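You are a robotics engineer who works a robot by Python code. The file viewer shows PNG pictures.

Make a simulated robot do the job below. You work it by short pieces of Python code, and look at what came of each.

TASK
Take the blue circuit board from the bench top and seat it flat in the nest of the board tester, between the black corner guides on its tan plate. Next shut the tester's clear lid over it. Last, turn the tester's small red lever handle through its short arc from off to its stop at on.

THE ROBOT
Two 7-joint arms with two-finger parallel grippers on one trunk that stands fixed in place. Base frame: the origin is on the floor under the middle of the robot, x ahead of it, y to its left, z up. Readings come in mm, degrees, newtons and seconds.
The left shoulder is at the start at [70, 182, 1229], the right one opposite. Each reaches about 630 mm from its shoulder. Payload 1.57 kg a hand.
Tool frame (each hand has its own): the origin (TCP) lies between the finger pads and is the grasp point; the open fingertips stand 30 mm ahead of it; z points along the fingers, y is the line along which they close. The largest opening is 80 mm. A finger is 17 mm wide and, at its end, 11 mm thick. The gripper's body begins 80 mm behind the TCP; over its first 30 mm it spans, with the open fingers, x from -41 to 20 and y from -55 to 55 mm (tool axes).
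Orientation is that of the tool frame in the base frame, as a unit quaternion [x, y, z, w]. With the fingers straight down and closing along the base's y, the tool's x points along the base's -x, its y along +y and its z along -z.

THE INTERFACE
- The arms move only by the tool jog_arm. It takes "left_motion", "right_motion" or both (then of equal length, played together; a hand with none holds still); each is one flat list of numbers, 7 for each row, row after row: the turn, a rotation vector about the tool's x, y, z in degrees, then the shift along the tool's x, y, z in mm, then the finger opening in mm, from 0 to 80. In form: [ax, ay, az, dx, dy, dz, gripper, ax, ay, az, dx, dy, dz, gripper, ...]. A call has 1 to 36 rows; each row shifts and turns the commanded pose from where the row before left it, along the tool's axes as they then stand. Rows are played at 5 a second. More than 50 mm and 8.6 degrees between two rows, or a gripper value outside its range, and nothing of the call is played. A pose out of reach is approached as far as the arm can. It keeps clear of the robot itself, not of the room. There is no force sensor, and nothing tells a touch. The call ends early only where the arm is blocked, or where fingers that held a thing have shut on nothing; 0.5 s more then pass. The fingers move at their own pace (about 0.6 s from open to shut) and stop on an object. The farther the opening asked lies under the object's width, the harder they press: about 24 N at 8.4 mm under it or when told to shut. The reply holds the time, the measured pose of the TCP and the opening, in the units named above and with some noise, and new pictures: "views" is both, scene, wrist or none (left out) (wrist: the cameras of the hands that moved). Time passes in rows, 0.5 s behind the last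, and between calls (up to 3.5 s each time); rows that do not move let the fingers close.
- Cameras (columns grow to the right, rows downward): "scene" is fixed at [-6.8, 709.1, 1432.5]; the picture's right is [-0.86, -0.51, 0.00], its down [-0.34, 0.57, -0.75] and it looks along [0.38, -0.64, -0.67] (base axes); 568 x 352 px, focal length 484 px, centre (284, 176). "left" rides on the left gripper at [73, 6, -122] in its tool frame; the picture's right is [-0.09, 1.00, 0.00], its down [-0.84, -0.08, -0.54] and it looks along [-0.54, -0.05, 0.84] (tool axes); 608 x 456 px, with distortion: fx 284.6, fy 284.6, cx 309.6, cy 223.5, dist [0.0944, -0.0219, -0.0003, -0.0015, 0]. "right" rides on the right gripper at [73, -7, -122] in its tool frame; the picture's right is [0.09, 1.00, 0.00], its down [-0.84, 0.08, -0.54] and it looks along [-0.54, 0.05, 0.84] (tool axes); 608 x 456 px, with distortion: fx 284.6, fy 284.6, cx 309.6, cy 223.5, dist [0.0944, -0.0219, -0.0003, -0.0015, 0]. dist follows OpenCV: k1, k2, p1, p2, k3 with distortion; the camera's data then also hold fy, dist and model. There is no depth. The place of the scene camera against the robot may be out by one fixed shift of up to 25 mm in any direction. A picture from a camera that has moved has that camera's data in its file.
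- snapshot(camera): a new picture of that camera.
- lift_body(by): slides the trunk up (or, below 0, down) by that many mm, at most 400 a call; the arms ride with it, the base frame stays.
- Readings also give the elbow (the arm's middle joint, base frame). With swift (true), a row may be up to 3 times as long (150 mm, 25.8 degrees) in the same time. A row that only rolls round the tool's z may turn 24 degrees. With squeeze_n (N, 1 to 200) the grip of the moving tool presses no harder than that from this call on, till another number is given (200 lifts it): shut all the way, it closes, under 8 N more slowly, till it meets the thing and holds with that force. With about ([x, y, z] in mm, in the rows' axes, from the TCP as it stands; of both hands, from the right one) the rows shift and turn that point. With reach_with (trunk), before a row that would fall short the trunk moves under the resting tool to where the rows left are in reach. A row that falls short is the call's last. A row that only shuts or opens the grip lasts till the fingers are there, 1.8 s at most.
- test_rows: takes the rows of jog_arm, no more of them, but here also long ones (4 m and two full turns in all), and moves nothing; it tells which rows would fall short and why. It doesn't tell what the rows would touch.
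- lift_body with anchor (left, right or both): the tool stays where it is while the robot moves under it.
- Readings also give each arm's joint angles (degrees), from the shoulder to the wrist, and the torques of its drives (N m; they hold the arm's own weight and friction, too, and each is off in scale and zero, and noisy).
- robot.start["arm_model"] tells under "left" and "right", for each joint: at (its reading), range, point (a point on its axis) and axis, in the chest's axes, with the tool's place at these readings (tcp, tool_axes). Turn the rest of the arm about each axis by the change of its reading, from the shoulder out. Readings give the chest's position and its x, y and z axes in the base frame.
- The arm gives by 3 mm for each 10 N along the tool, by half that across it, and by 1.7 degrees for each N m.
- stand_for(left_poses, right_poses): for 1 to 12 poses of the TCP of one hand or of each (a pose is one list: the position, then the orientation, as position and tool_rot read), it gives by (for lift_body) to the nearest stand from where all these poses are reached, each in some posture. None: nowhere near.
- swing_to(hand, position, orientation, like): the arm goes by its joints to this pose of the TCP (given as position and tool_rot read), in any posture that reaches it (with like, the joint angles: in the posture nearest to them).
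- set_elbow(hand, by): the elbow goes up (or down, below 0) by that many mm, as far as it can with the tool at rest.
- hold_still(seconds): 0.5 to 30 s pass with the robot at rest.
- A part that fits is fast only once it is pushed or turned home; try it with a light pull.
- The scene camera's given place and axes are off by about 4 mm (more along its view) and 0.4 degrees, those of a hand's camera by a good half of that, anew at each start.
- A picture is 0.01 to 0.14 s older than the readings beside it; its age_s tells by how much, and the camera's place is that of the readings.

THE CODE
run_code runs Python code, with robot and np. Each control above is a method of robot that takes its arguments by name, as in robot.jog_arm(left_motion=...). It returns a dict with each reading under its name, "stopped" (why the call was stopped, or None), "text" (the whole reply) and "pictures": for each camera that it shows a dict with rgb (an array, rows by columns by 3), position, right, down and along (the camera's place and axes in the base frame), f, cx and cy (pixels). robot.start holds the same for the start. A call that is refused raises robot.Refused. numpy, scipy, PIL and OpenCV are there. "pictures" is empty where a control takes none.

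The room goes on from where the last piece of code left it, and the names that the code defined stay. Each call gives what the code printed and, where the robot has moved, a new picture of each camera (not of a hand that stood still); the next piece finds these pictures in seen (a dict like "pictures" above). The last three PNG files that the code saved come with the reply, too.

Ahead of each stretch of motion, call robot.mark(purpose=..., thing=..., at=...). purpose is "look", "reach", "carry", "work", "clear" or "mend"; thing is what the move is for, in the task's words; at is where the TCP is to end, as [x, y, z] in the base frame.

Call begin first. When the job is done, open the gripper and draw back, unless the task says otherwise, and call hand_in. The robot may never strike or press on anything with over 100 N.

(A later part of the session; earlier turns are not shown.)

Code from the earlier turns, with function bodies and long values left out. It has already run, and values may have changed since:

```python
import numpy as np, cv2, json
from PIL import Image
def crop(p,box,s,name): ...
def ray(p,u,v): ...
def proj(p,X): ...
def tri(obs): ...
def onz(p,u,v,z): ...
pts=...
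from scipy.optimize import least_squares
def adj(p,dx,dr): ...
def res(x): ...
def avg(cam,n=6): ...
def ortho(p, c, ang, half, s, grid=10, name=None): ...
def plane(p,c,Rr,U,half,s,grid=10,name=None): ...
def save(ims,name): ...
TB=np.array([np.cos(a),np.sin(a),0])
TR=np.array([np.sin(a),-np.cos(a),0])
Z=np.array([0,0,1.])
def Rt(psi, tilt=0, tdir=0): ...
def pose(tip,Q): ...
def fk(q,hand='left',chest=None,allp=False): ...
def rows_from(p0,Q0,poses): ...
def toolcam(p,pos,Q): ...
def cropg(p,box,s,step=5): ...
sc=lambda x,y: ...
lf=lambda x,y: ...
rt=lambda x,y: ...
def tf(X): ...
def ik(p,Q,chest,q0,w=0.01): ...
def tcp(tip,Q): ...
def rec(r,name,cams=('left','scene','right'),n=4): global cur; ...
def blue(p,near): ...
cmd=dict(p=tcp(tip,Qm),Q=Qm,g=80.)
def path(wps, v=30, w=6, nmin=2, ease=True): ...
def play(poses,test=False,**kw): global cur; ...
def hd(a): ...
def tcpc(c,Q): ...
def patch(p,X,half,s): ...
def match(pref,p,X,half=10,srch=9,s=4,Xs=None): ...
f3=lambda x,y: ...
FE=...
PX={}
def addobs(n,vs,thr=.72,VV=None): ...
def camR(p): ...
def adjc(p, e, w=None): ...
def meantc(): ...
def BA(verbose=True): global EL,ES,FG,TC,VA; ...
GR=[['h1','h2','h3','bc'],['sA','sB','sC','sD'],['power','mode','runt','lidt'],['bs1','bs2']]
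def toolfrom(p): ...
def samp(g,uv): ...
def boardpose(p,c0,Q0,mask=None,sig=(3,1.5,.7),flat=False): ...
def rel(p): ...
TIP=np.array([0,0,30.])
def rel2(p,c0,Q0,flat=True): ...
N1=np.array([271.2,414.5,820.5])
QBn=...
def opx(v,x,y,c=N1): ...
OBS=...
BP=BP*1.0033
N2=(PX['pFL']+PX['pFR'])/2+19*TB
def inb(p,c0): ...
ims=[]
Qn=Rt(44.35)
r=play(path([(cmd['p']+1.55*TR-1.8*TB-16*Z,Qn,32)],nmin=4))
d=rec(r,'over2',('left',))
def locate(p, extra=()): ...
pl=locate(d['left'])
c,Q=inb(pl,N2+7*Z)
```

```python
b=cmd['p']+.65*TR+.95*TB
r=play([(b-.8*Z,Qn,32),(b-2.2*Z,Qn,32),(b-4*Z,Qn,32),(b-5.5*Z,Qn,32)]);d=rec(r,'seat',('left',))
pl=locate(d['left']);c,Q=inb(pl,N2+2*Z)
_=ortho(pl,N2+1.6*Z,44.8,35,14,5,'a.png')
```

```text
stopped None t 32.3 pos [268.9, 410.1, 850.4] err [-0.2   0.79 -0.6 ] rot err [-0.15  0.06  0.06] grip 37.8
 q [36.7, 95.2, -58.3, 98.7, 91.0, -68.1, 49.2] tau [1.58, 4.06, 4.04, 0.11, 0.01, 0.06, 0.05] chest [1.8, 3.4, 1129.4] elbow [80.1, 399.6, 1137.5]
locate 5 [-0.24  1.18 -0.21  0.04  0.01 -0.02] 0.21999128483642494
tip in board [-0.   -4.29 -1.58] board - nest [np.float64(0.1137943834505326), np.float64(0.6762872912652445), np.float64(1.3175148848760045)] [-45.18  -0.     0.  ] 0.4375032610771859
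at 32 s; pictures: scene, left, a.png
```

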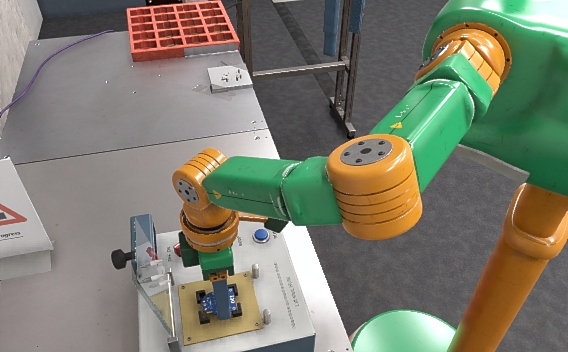

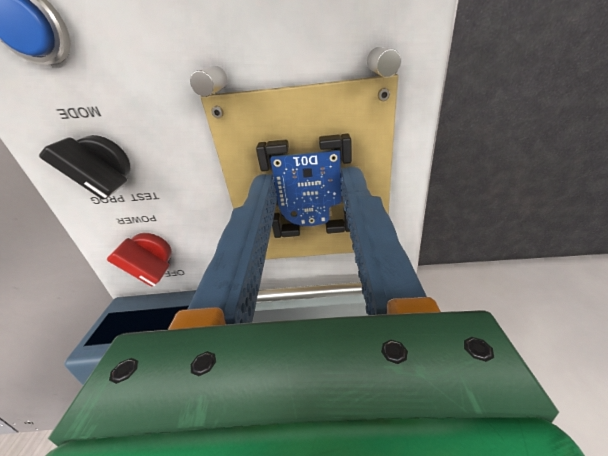

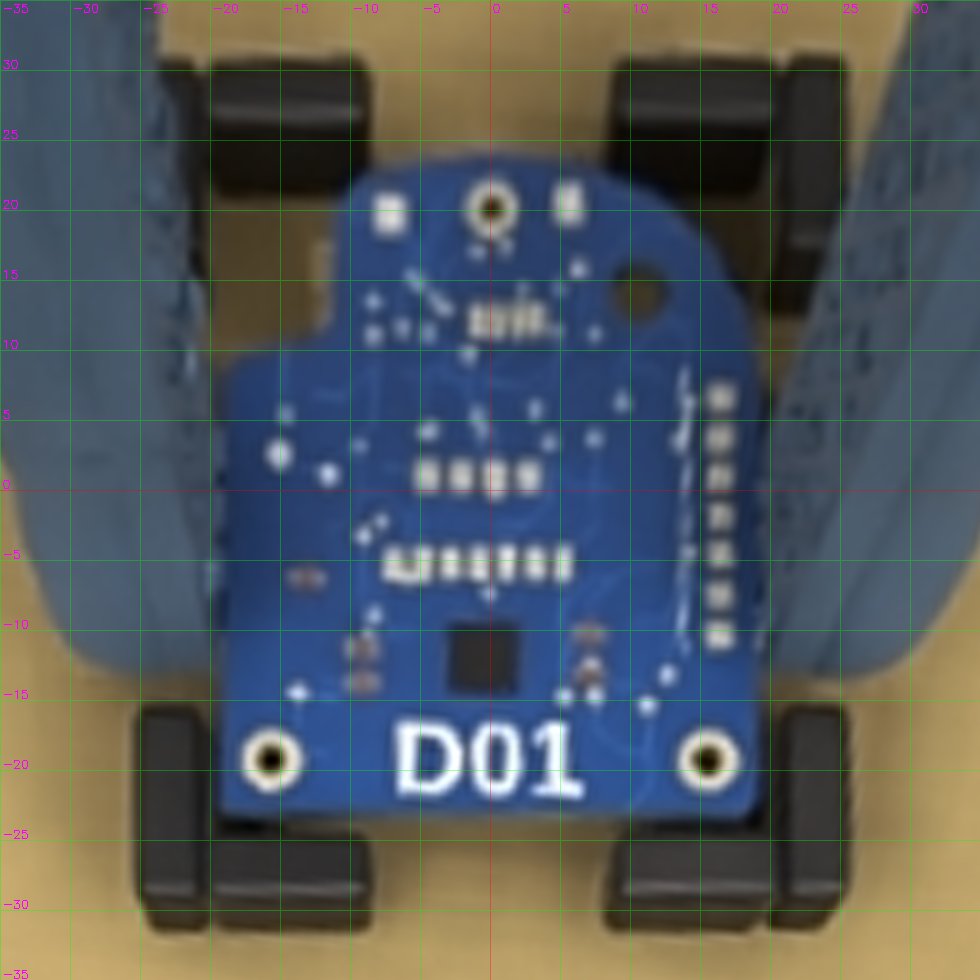

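```python
VA['L7']=pl
def tf(X):X=np.array(X)-N2;return np.array([X@TR,X@TB,X[2]])
def W(x,y,z):return N2+x*TR+y*TB+z*Z
save([cropg(VA['L1'],(470,150,608,260),7,10),np.pad(cropg(VA['L1'],(470,50,540,160),7,10),((0,0),(0,0),(0,0)))],'a.png')
Image.fromarray(cropg(VA['L7'],(90,210,390,320),5,10)).save('b.png')
save([ortho(VA[v],W(114,40,14),44.8,30,7,5) for v in('L1','L2','L7','S0')],'c.png')
X,e=tri([(VA['S0'],118.2,258.7),(VA['L0'],484,157.3)]);print('knob',tf(X),e)
```

```text
knob [ -0.83 110.   133.88] [[0.3, 0.2], [0.1, 0.4]]
at 32 s; pictures: a.png, b.png, c.png
```

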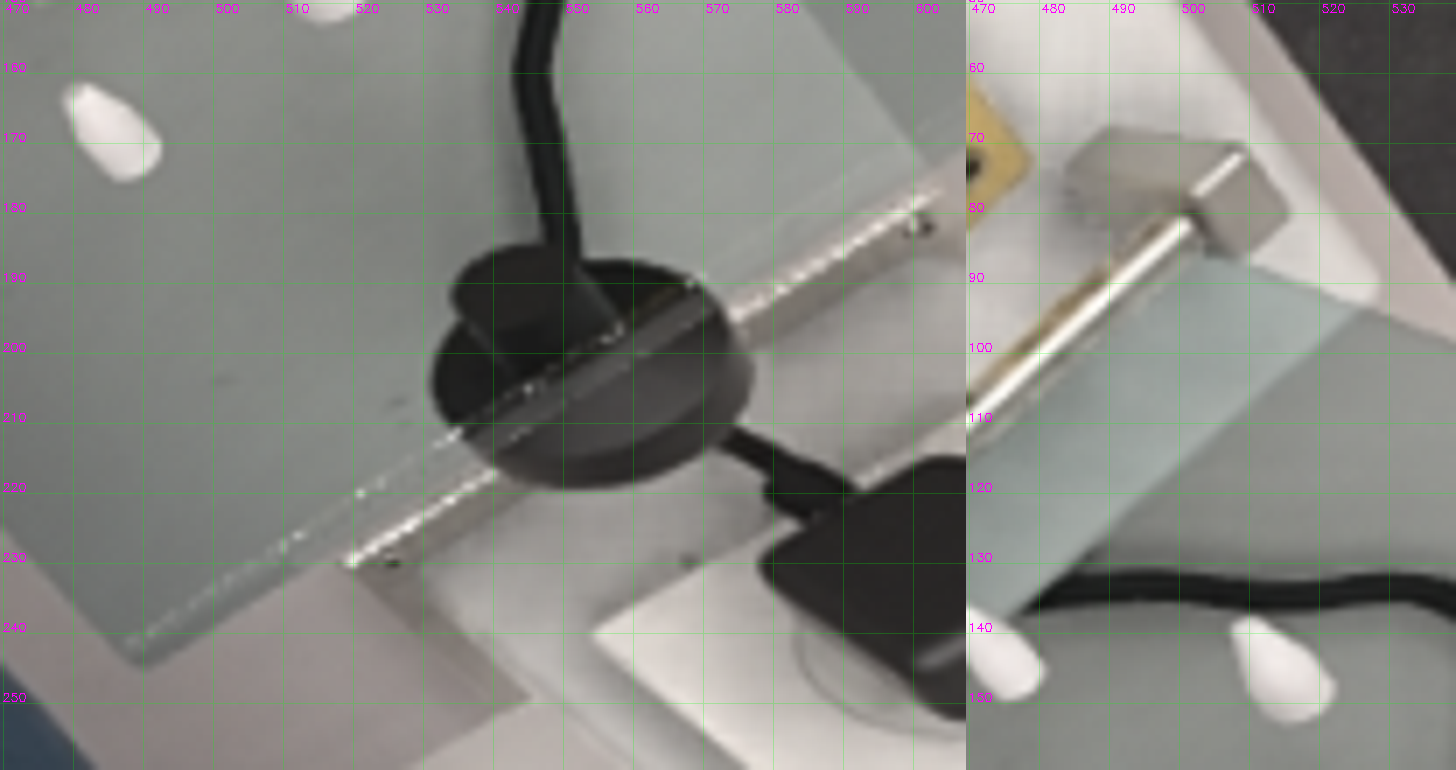

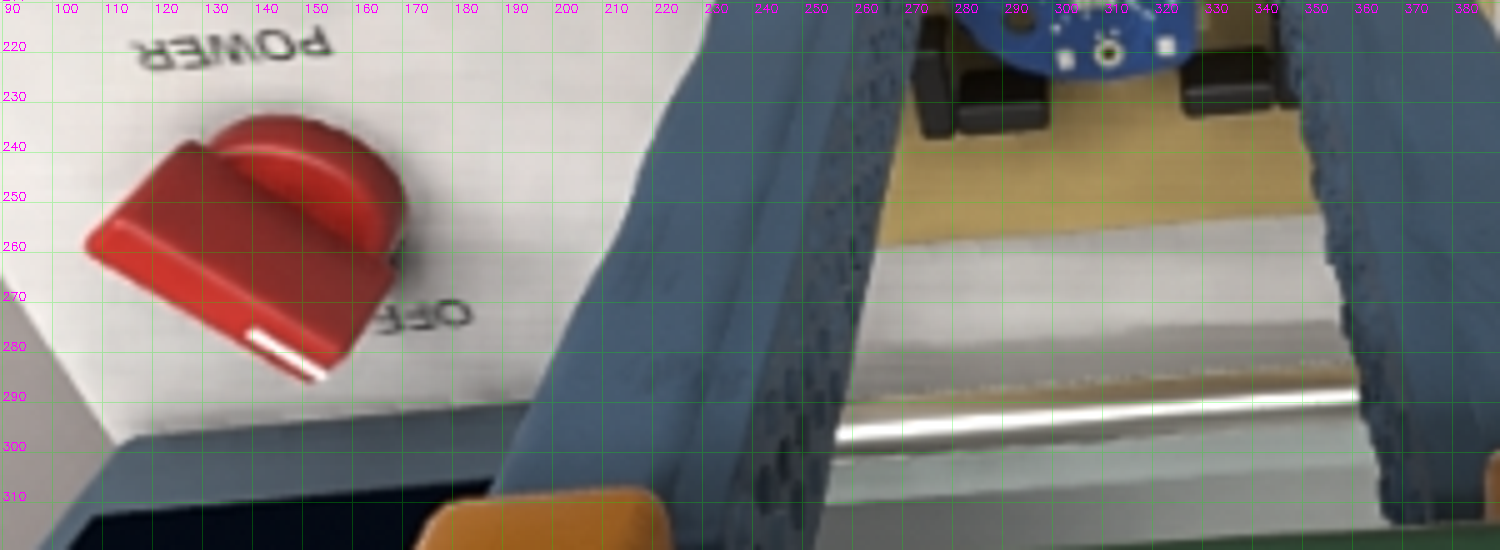

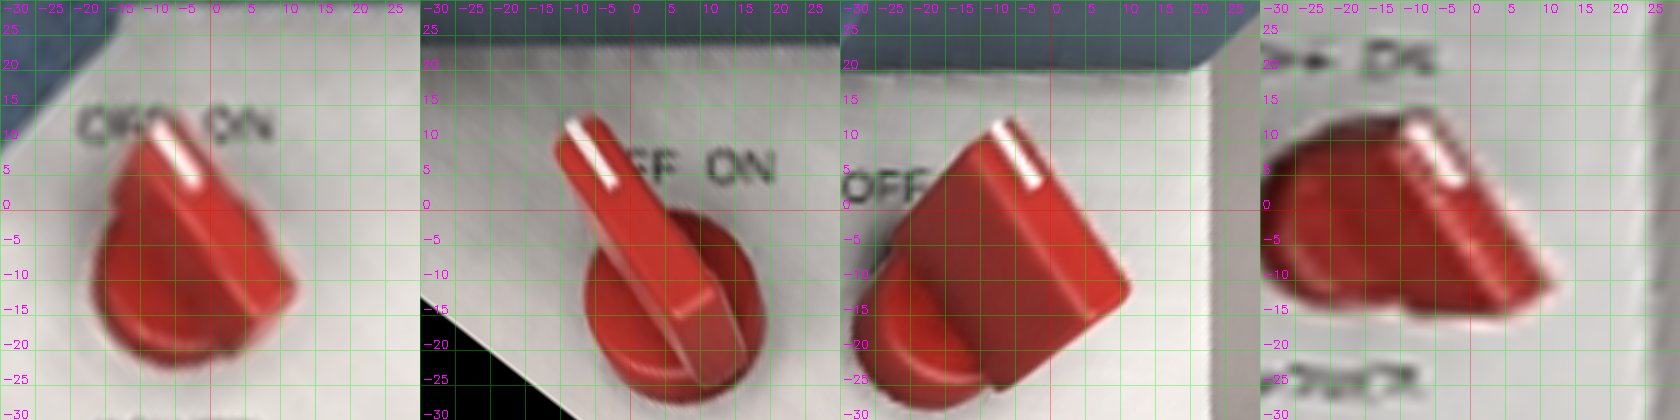

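```python
def line2(obs):
    A=[];b=[]
    for v,u,w in obs:
        o,d=ray(VA[v],u,w);o=tf(o)[1:];d=np.array([d@TB,d[2]]);n=np.array([-d[1],d[0]])/np.linalg.norm(d);A.append(n);b.append(n@o)
    x=np.linalg.lstsq(np.array(A),np.array(b),rcond=None)[0];return x,np.array(A)@x-b
print('hinge',line2([('L7',310,293),('L1',485,96),('S0',171,310),('L0',424,104.5)]))
print('lid top',line2([('L1',510,227),('S0',136,250),('L0',456,170)]))
print('knob',[(tf(X),e) for X,e in [tri([(VA['S0'],118.2,258.7),(VA['L0'],484,157.3),(VA['L1'],554.3,203)])]])
print('stem base',[(tf(X),e) for X,e in [tri([(VA['L0'],475,148),(VA['L1'],543.5,191),(VA['S0'],135,254)])]])
print('post',[(tf(X),e) for X,e in [tri([(VA['L7'],202,83),(VA['L0'],328,60.7),(VA['R0'],502.7,93.7),(VA['S0'],255.1,264.5)])]])
save([plane(VA['S0'],W(0,100,130),TB,Z,35,10,5),plane(VA['L1'],W(0,110,134),TR,TB*np.sin(np.radians(10))+Z*np.cos(np.radians(10)),35,10,5)],'a.png')
```

```text
hinge (array([65.24, 19.76]), array([ 0.17,  0.28,  0.35, -0.77]))
lid top (array([ 85.99, 153.31]), array([ 0.3 ,  0.15, -0.43]))
knob [(array([ -0.77, 110.02, 133.79]), [[0.3, 0.2], [0.0, 0.4], [0.1, -0.0]])]
stem base [(array([ -0.36,  90.61, 137.46]), [[-0.4, -0.5], [0.2, -0.4], [-0.6, -0.3]])]
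post [(array([ 39.94, -63.31,  15.73]), [[-2.4, -3.6], [0.2, 1.3], [0.7, 0.2], [0.4, 0.7]])]
at 32 s; pictures: a.png
```

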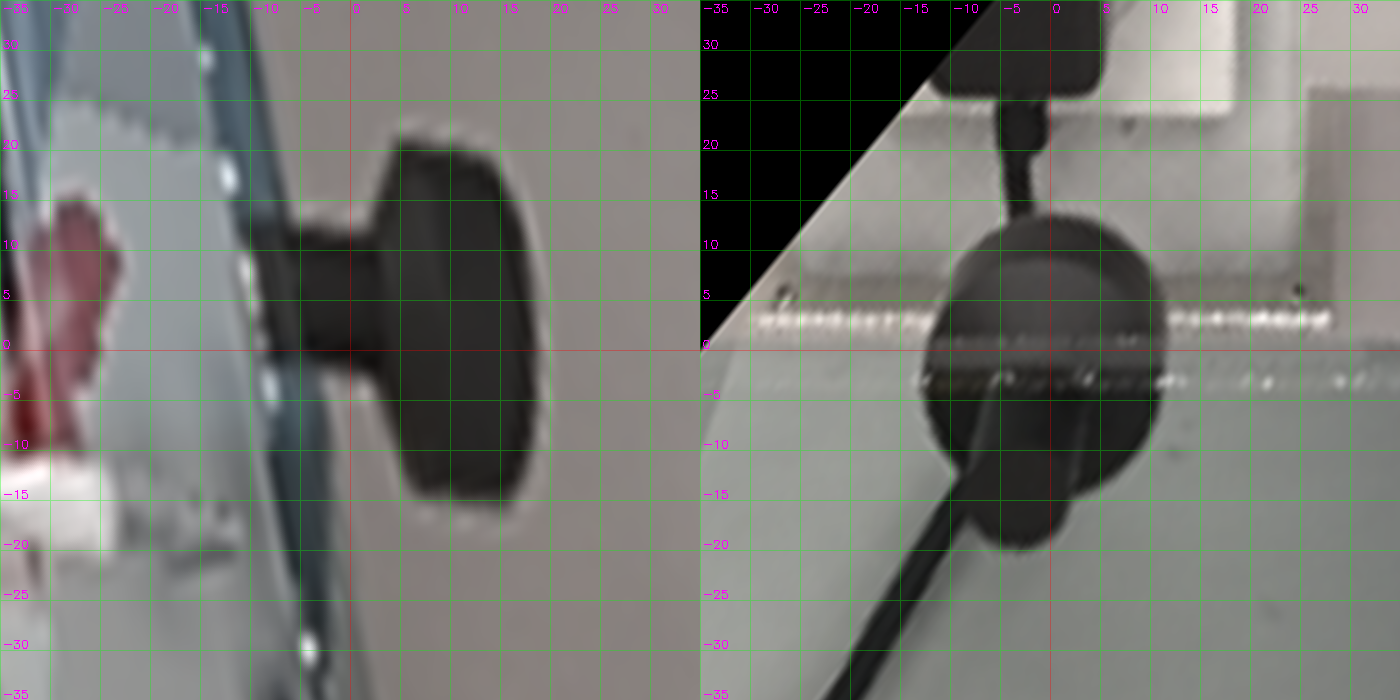

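```python
up=cmd['p']+42*Z
robot.mark(purpose='clear',thing='blue circuit board',at=[float(x) for x in up])
b=cmd['p'].copy()
r=play([(b,Qn,46),(b+4*Z,Qn,46),(b+14*Z,Qn,46),(b+28*Z,Qn,46),(up,Qn,46)]);d=rec(r,'rel',('left',))
pl=locate(d['left']);c,Q=inb(pl,N2+2*Z)
c,Q,e=boardpose(pl,c,Q);print(tf(c),Q.as_euler('zyx',degrees=True))
_=ortho(pl,N2+1.6*Z,44.8,35,14,5,'a.png')
```

```text
stopped None t 34.0 pos [269.2, 409.1, 893.7] err [ 0.1  -0.21  0.7 ] rot err [-0.15  0.06  0.06] grip 45.7
 q [40.1, 98.9, -52.9, 101.3, 94.4, -76.6, 48.8] tau [1.71, 3.3, 4.13, -0.36, 0.06, -0.08, -0.01] chest [1.7, 3.3, 1129.4] elbow [66.5, 398.7, 1149.6]
locate 5 [ 0.33  0.97 -0.22  0.02 -0.01 -0.03] 0.11647284908465849
tip in board [ 0.7  -4.56 41.43] board - nest [np.float64(0.10311293880683299), np.float64(0.3970708478479488), np.float64(0.7197245648505941)] [-45.29  -0.     0.  ] 0.3202841514397344
[ 0.13  0.72 -0.13] [-45.35  -1.16   0.29]
at 34 s; pictures: scene, left, a.png
```

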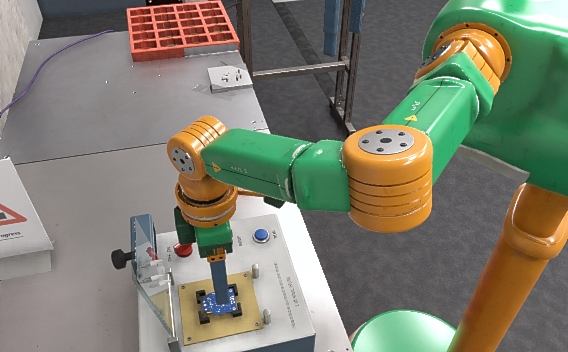

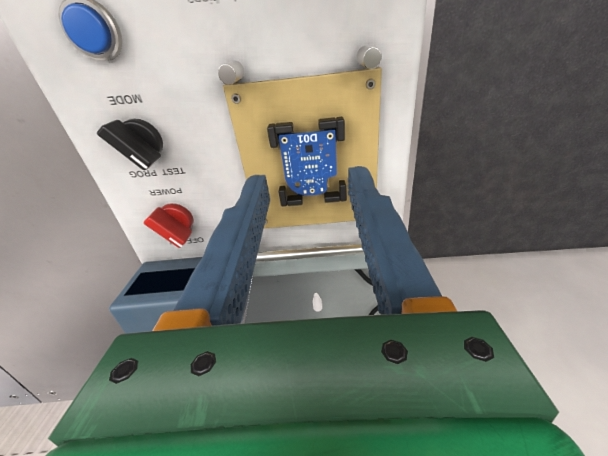

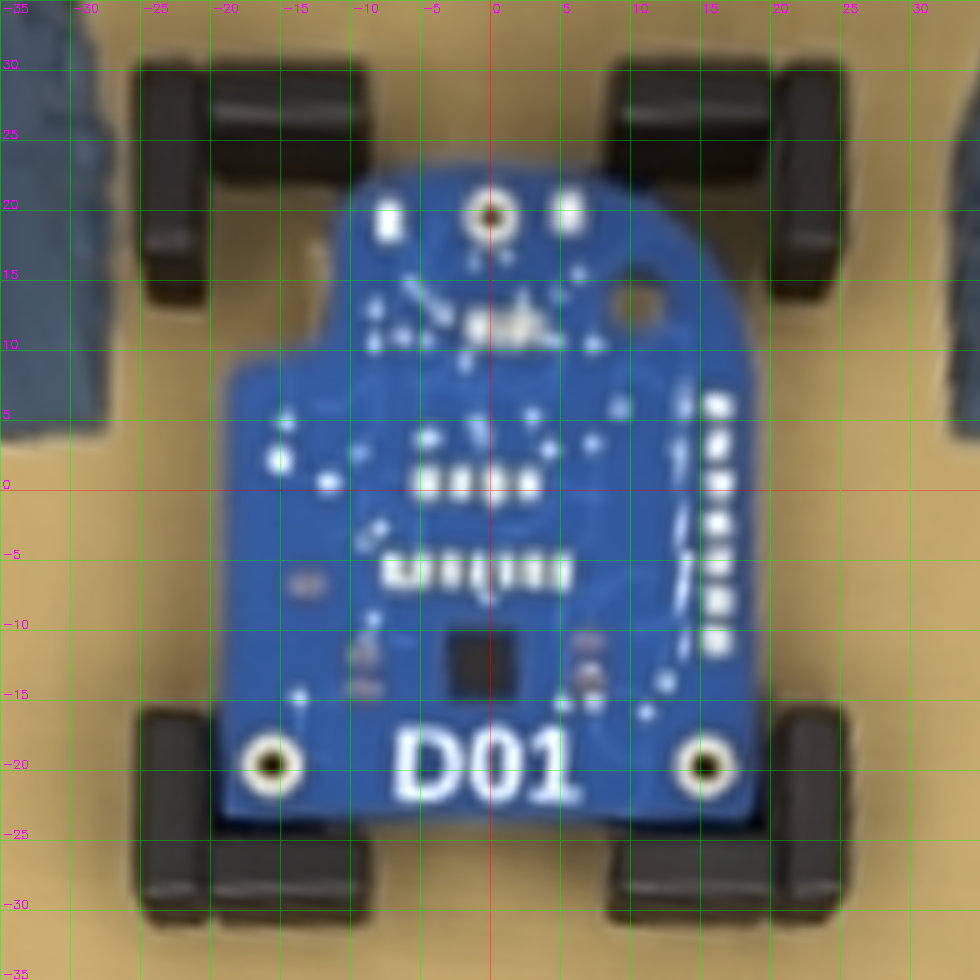

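```python
Qk=Rt(44.7,12,44.7)
KP=np.array([0,0,19.])
def tcpk(k,Q=Qk):return np.array(k)-Q.apply(KP)
HB,HZ=65.2,19.8
def arc(a,r=122.5,x=0):a=np.radians(a);return W(x,HB-r*np.cos(a),HZ+r*np.sin(a))
K0=arc(111.45);print(tf(K0))
Qa=Rt(44.6,7,44.7)
wp=[(tcp(W(0,35,140),Qa),Qa,46),(tcp(W(0,78,180),Qk),Qk,46),(tcp(W(0,104,168),Qk),Qk,46),(tcpk(K0),Qk,46)]
ps=path(wp,v=20);print(len(ps))
for p_,Q_,g in ps:print(tf(p_+Q_.apply(TIP)).round(),end=' ')
full=ps+[(tcpk(arc(a)),Qk,46) for a in np.linspace(101,11.45,10)]
t=play(full,True);print(t)
if 'every row' in t:
    robot.mark(purpose='reach',thing="tester's clear lid",at=[float(x) for x in tcpk(K0)])
    r=play(ps);d=rec(r,'knob',('left','scene'))
    pa=adjc(d['left'],EL);print(proj(pa,K0),proj(TC,KP))
    Image.fromarray(cropg(d['left'],(230,120,390,250),8,10)).save('a.png')
    crop(d['scene'],(80,190,200,320),7,'b.png')
```

```text
[  0.   110.   133.82]
14
[ 2. -3. 53.] [ 1.  0. 67.] [ 1.  5. 83.] [  1.  12. 100.] [  0.  21. 117.] [  0.  31. 134.] [ -0.  43. 152.] [ -0.  59. 170.] [ -0.  76. 180.] [ -0.  96. 174.] [  0. 106. 164.] [  0. 110. 150.] [  0. 112. 136.] [  0. 112. 123.] every row is in reach
stopped None t 37.2 pos [346.6, 489.1, 971.9] err [ 0.05  0.26 -1.1 ] rot err [-0.27  0.1   0.07] grip 45.7
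 q [57.2, 75.9, -31.1, 69.9, 66.3, -101.7, 29.5] tau [2.48, 2.99, 3.58, 0.64, 0.01, 0.21, -0.01] chest [2.1, 3.7, 1129.2] elbow [136.3, 391.5, 1109.0]
[[308.22 194.08]] [[307.53 193.17]]
at 37 s; pictures: scene, left, a.png, b.png
```

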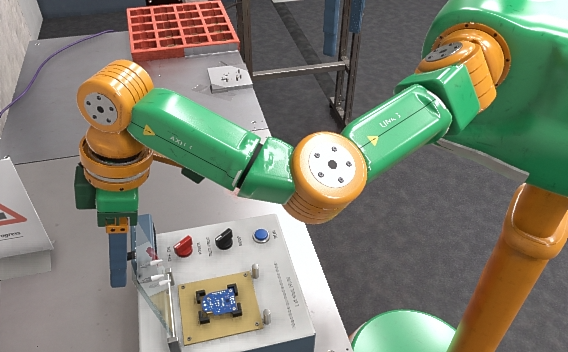

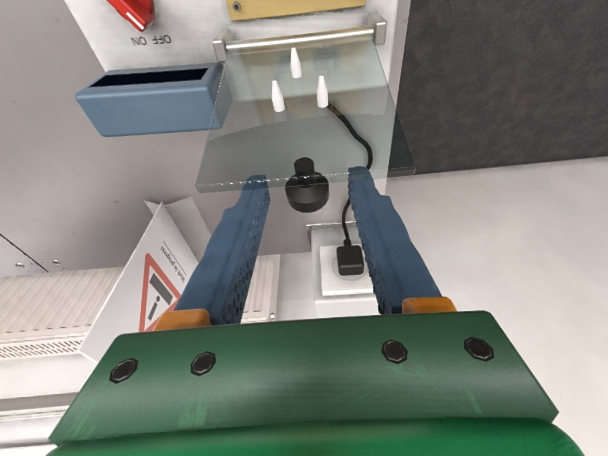

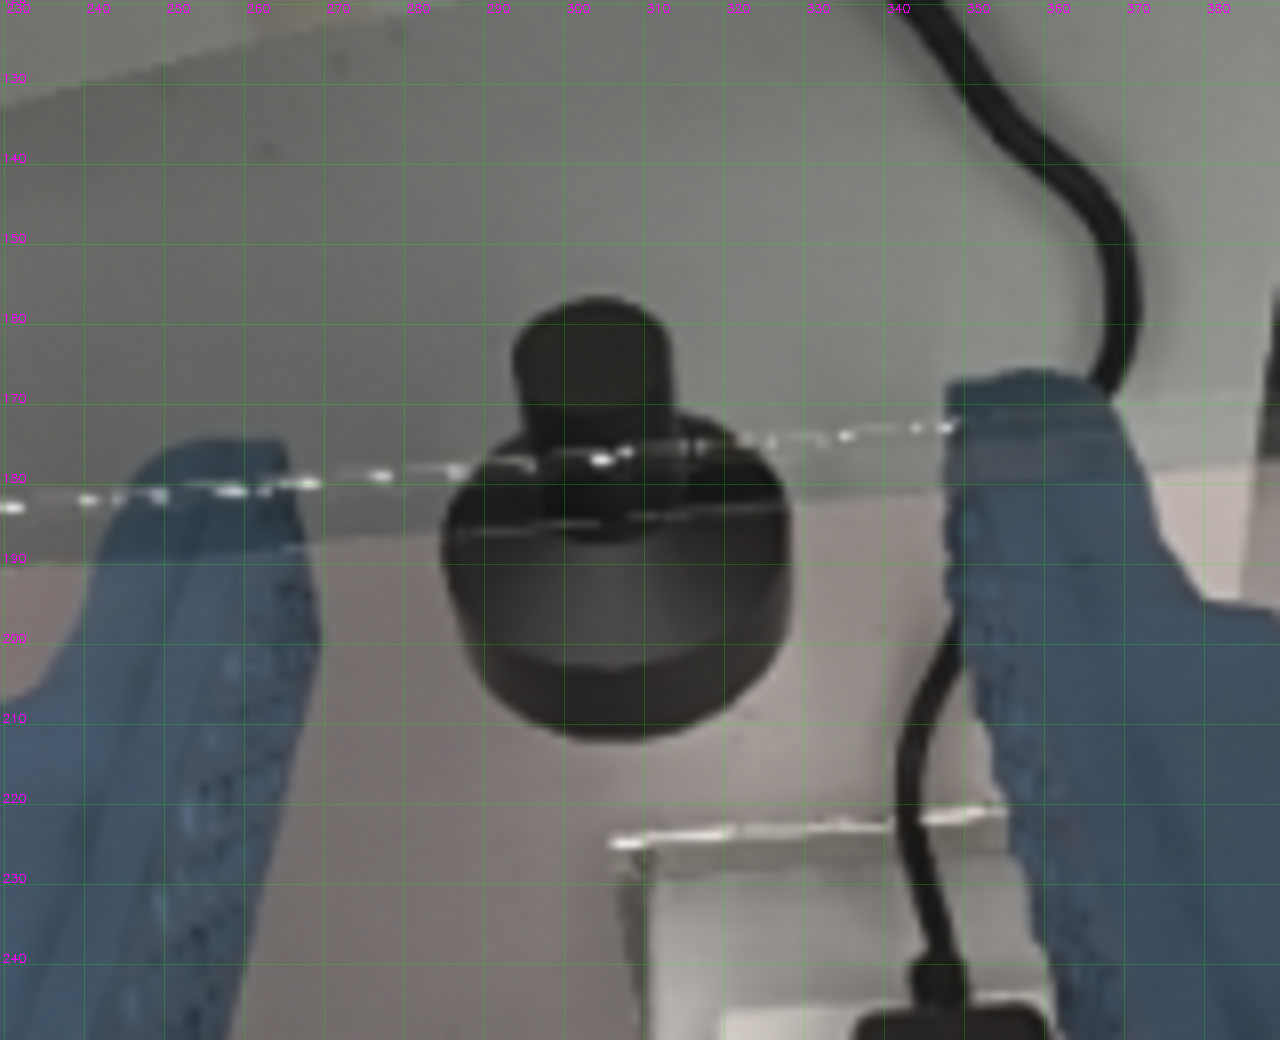

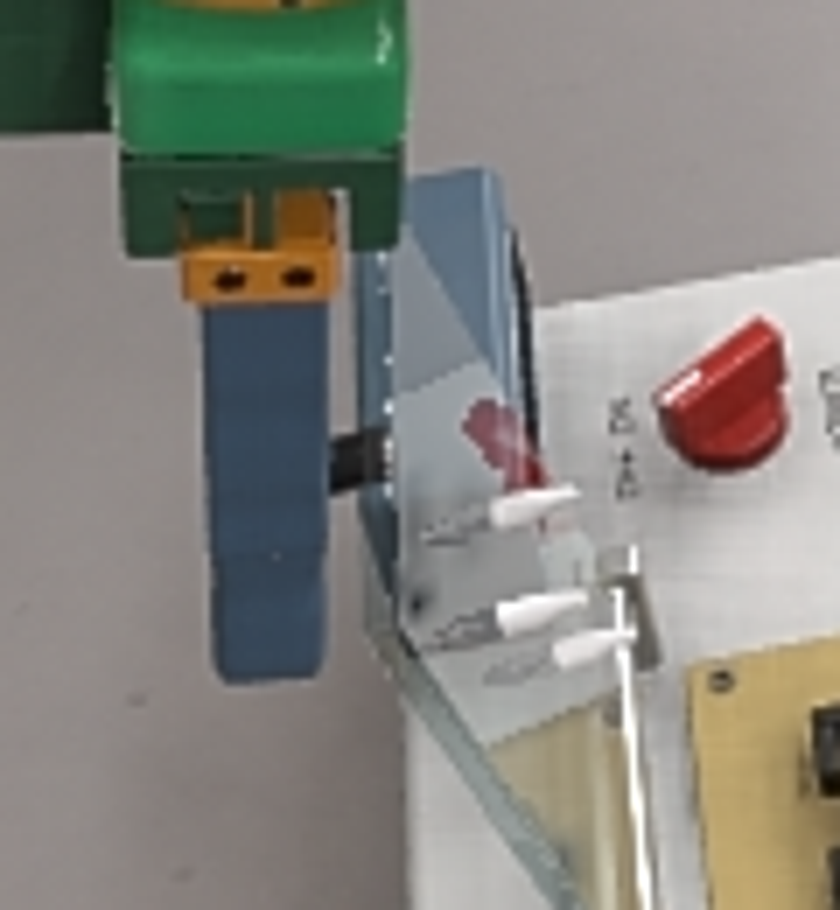

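```python
robot.mark(purpose='work',thing="tester's clear lid",at=[float(x) for x in tcpk(arc(11.45))])
ps=[(tcpk(K0),Qk,16)]+[(tcpk(arc(a)),Qk,16) for a in (110,107,102.5,97,91,85,79,73,67,61,56)]
r=play(ps,squeeze_n=6);d=rec(r,'lid1',('left','scene'))
Image.fromarray(cropg(d['left'],(230,120,390,250),8,10)).save('a.png')
crop(d['scene'],(120,190,280,352),6,'b.png')
```

```text
stopped None t 41.7 pos [267.7, 409.0, 960.2] err [ 1.55 -0.01 -0.34] rot err [0.14 0.01 0.13] grip 23.7
 q [45.8, 112.5, -48.2, 118.2, 93.1, -75.9, 57.5] tau [1.48, 3.99, 4.5, -0.35, 0.24, -0.59, -0.01] chest [3.4, 4.9, 1129.5] elbow [32.3, 391.5, 1188.0]
at 42 s; pictures: scene, left, a.png, b.png
```

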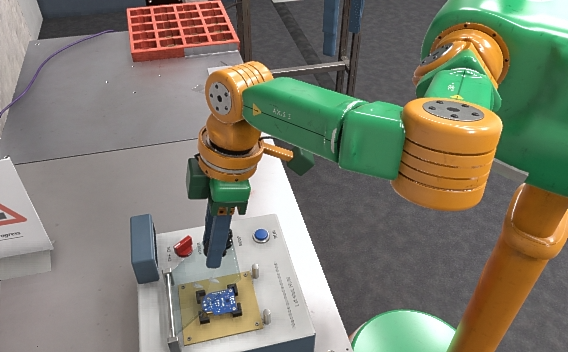

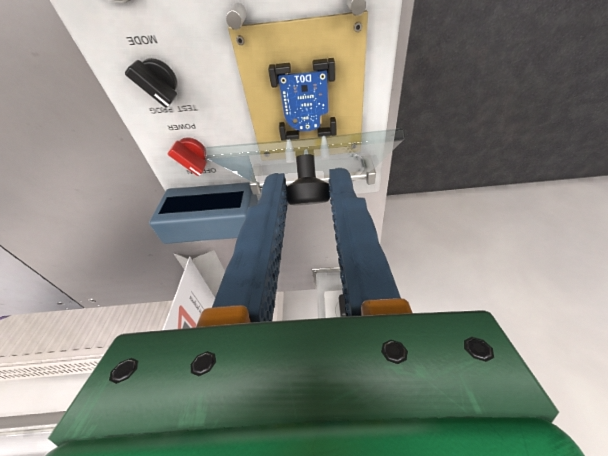

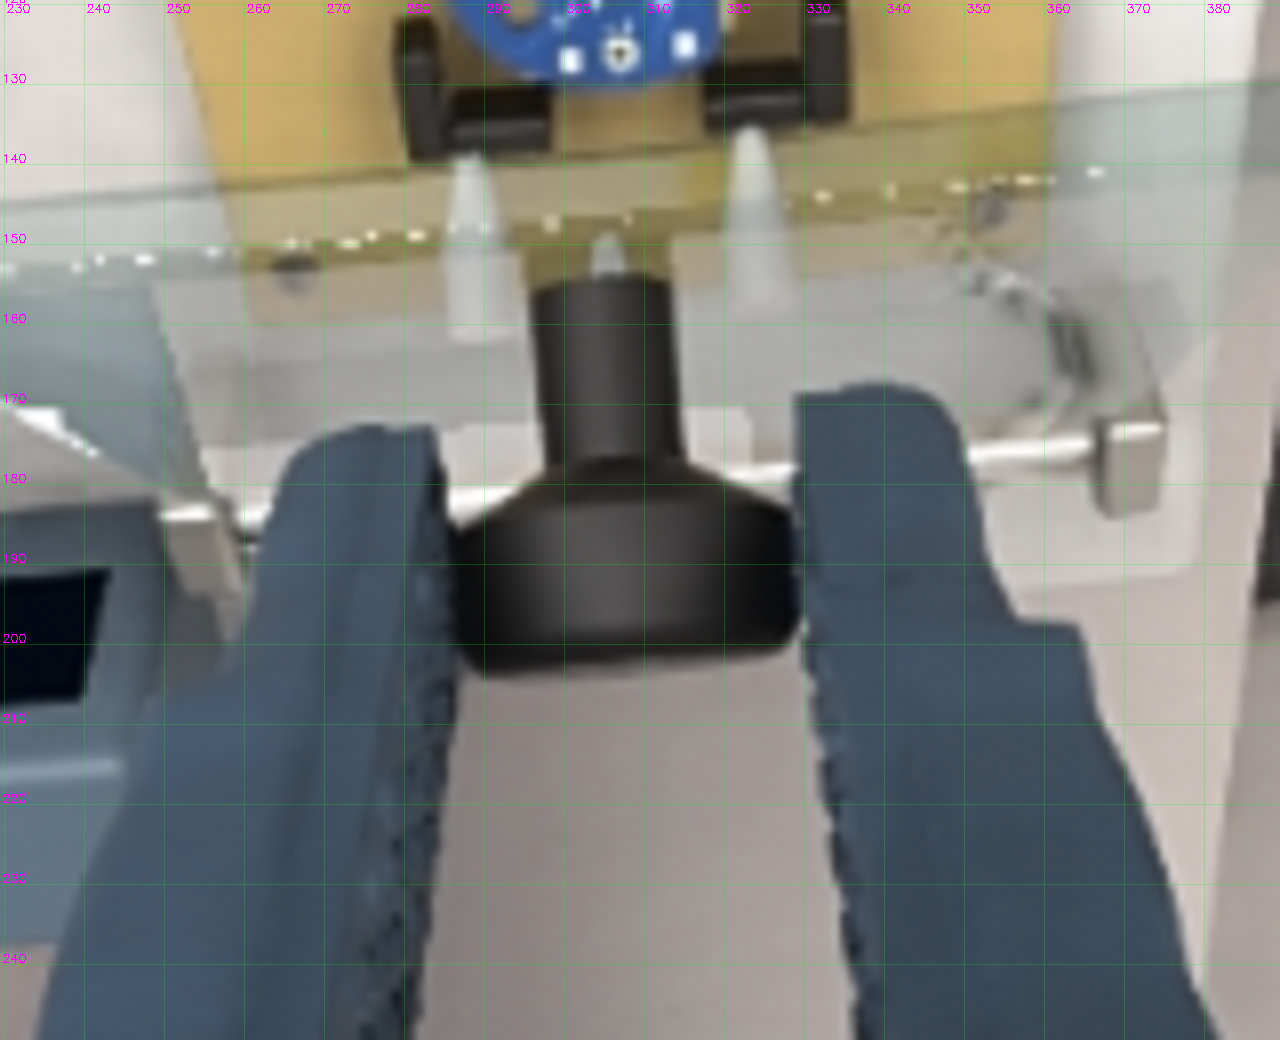

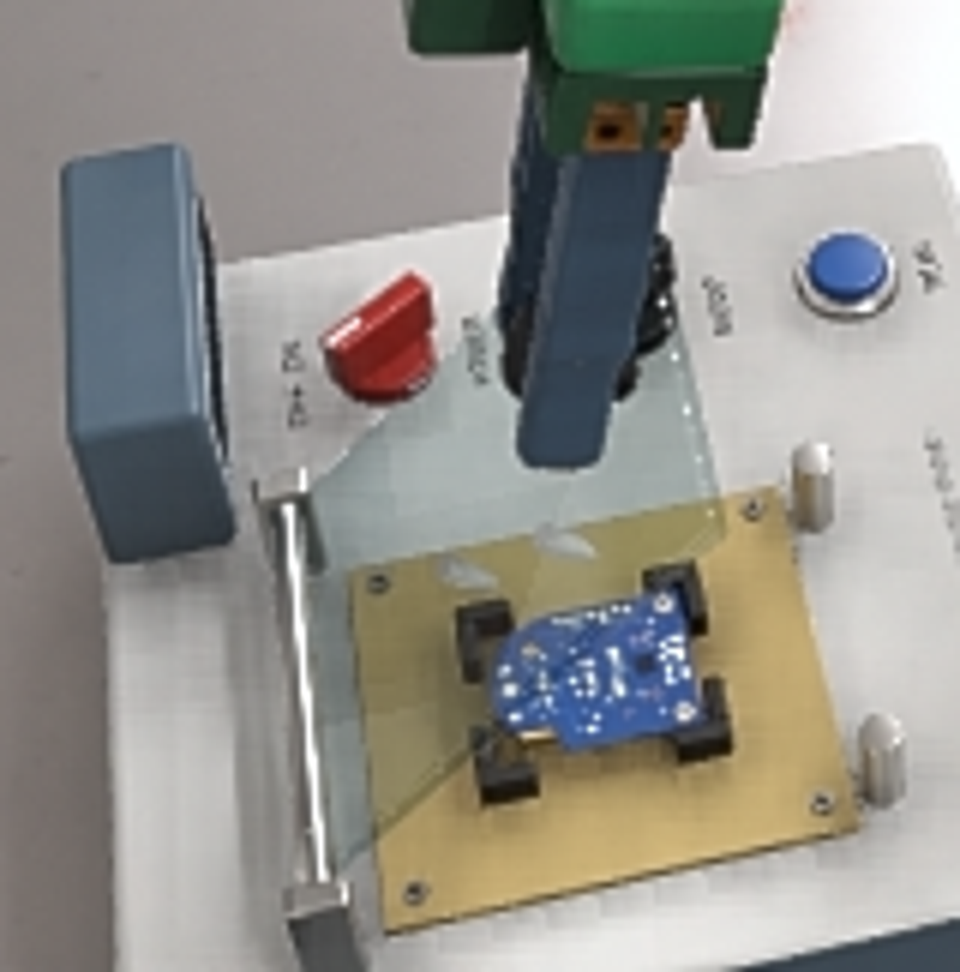

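```python
ps=[(tcpk(arc(a)),Qk,16) for a in (53,48,42.5,37,31.5,26.5,22,18,15,12.8,11.4,10.7)]
t=play(ps,True);print(t)
if 'every row' in t:
    r=play(ps);d=rec(r,'lid2',('left','scene'))
    Image.fromarray(cropg(d['left'],(190,100,430,330),5,10)).save('a.png')
    crop(d['scene'],(130,190,290,352),6,'b.png')
```

```text
every row is in reach
stopped None t 44.3 pos [230.6, 372.6, 881.8] err [1.25 0.14 0.08] rot err [ 0.08 -0.14  0.12] grip 23.6
 q [41.7, 115.0, -68.2, 134.2, 73.7, -56.6, 75.8] tau [0.22, 3.08, 2.63, 0.48, 0.36, -0.59, 0.01] chest [3.6, 4.1, 1128.7] elbow [25.7, 390.9, 1187.5]
at 44 s; pictures: scene, left, a.png, b.png
```

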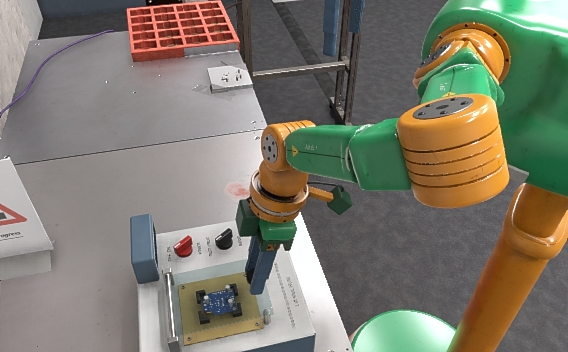

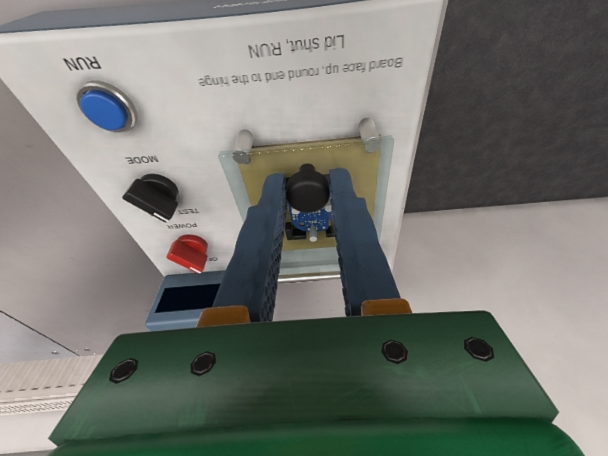

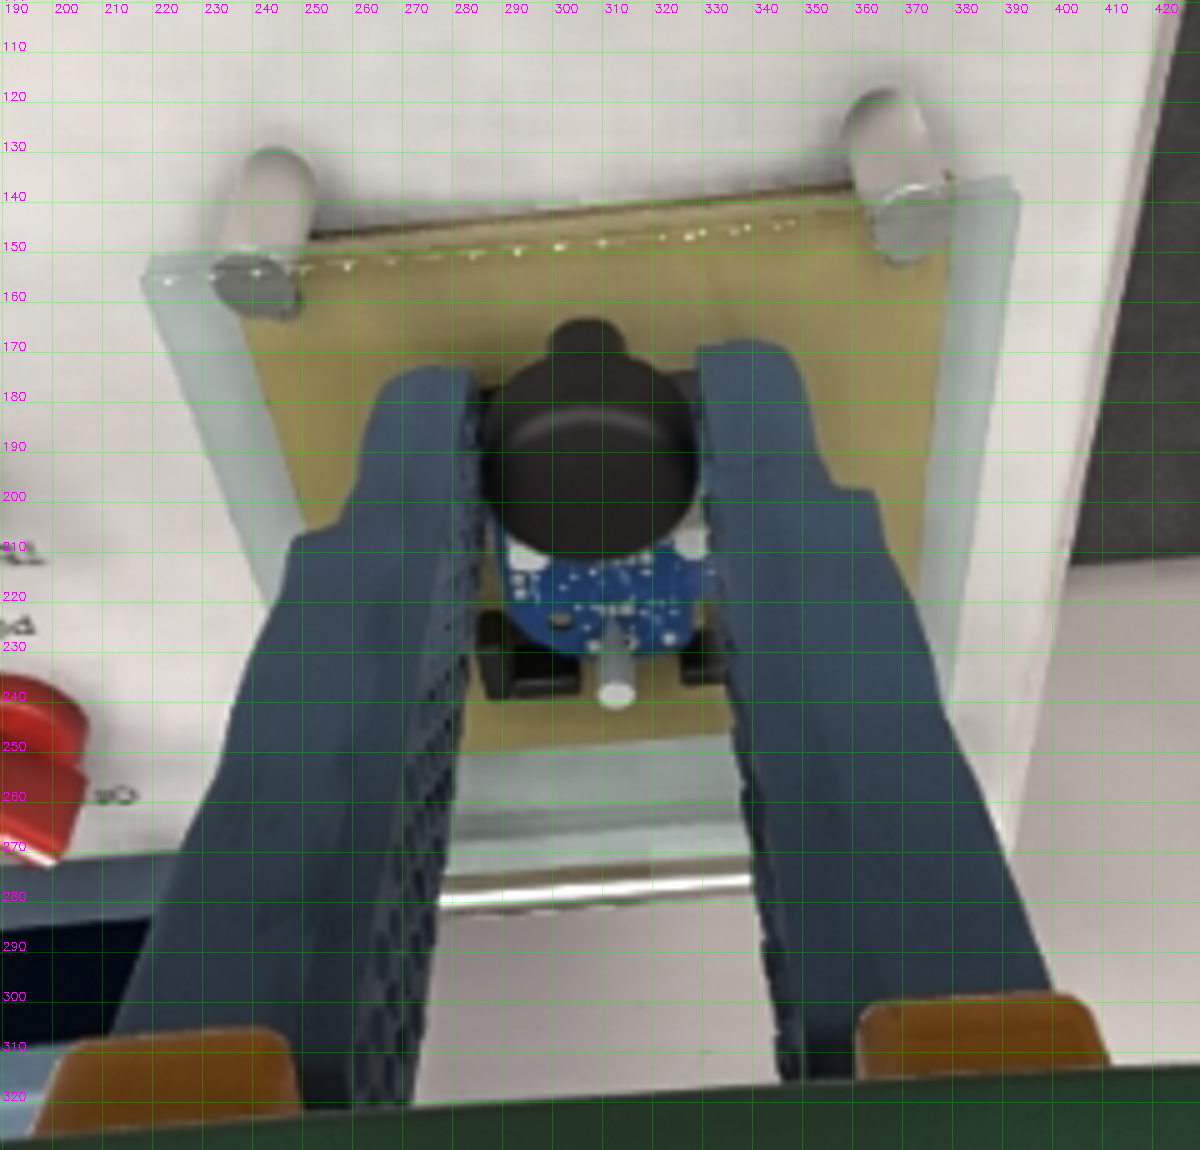

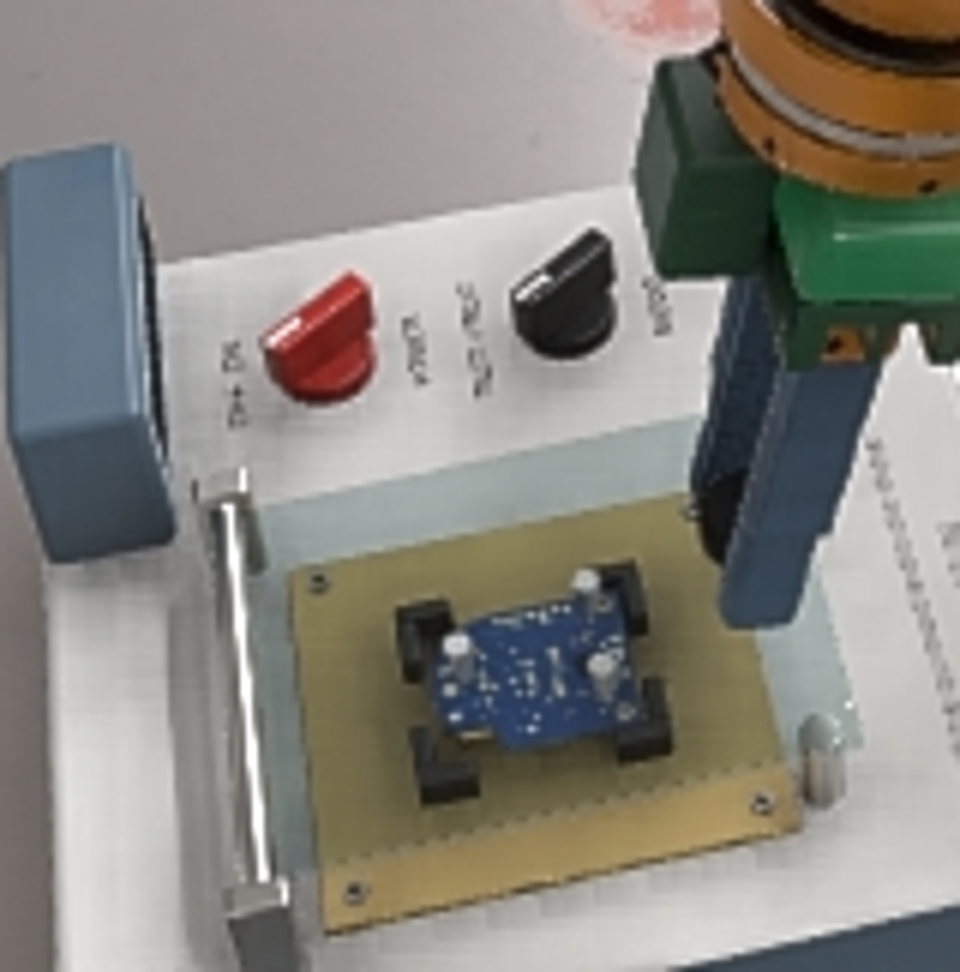

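```python
pa=adjc(d['left'],EL);sa=adjc(d['scene'],ES)
X,e=tri([(pa,241,157),(VA['L7'],201.5,83)]);print('post R top',tf(X),e)
X,e=tri([(pa,371.5,145),(VA['L7'],386,62)]);print('post L top',tf(X),e)
X,e=tri([(pa,393.4,139),(sa,130+862/6-.5,190+745/6-.5)]);print('lid corner top',tf(X),e)
def onTB(p,u,v,y):
    o,dd=ray(p,u,v);return tf(o+dd*(y-(o-N2)@TB)/(dd@TB))
print(onTB(pa,219.5,151,-69.8),onTB(pa,391.5,134.6,-69.8),onTB(pa,217.6,156.5,-69.8),onTB(pa,393.4,139.5,-69.8))
LC=W(114,39.7,0);Ql=Rt(44.8+34.5)
Qa=Rt(47,11,44.7);Qb=Rt(72,2,44.7)
tip0=cmd['p']+Qk.apply(TIP);print(tf(tip0))
```

```text
post R top [ 41.96 -61.45  11.24] [[1.2, -0.4], [-1.8, 0.4]]
post L top [-38.35 -62.14  12.3 ] [[1.5, 0.1], [-2.1, 0.2]]
lid corner top [-48.32 -69.38  19.3 ] [[0.7, -1.0], [-0.4, -0.2]]
[ 52.2 -69.8  17.3] [-47.53 -69.8   16.02] [ 52.13 -69.8   23.21] [-47.39 -69.8   21.53]
[  0.   -52.88  31.78]
at 44 s; pictures: none, as the robot has not moved
```

```python
b=cmd['p'].copy()
robot.mark(purpose='clear',thing="tester's clear lid",at=[float(x) for x in tcp(W(2,-56,64),Qk)])
r=play([(b,Qk,38),(tcp(W(0,-54,39),Qk),Qk,38),(tcp(W(0,-55,51),Qk),Qk,38),(tcp(W(2,-56,64),Qk),Qk,38)])
robot.mark(purpose='reach',thing='red lever handle',at=[float(x) for x in tcp(LC+2.5*Z,Ql)])
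ps=path([(tcp(W(75,8,62),Rt(66,4,44.7)),Rt(66,4,44.7),28),(tcp(LC+32*Z,Ql),Ql,24),(tcp(LC+2.5*Z,Ql),Ql,24)],v=18)
t=play(ps+[(ps[-1][0],Rt(44.8-40),24)],True);print(len(ps),t)
if 'every row' in t:
    r=play(ps);d=rec(r,'lever',('left','scene'))
    pa=adjc(d['left'],EL);tp,tq=toolfrom(pa);print(tf(tp+tq.apply(TIP)))
    _=ortho(pa,tp+tq.apply(TIP)+11.5*Z,79.3,30,14,5,'a.png')
    crop(d['scene'],(120,190,290,352),6,'b.png')
```

```text
stopped None t 45.9 pos [227.4, 369.5, 912.4] err [-1.14  0.66 -1.54] rot err [-0.07 -0.07  0.07] grip 37.9
 q [43.9, 119.5, -62.1, 136.3, 82.3, -61.1, 71.7] tau [0.33, 2.34, 3.21, -0.48, -0.12, 0.12, 0.02] chest [1.6, 2.4, 1129.2] elbow [11.3, 382.1, 1199.3]
13 every row is in reach
stopped None t 48.8 pos [381.6, 361.3, 852.3] err [ 1.8   0.11 -0.79] rot err [-0.22  0.26 -0.17] grip 25.7
 q [49.8, 59.3, -45.0, 74.3, 69.1, -93.1, 85.8] tau [3.36, 2.83, 3.88, 0.95, 0.06, 0.08, 0.06] chest [2.9, 3.2, 1129.4] elbow [173.2, 362.6, 1062.1]
[114.15  39.32   0.73]
at 49 s; pictures: scene, left, a.png, b.png
```

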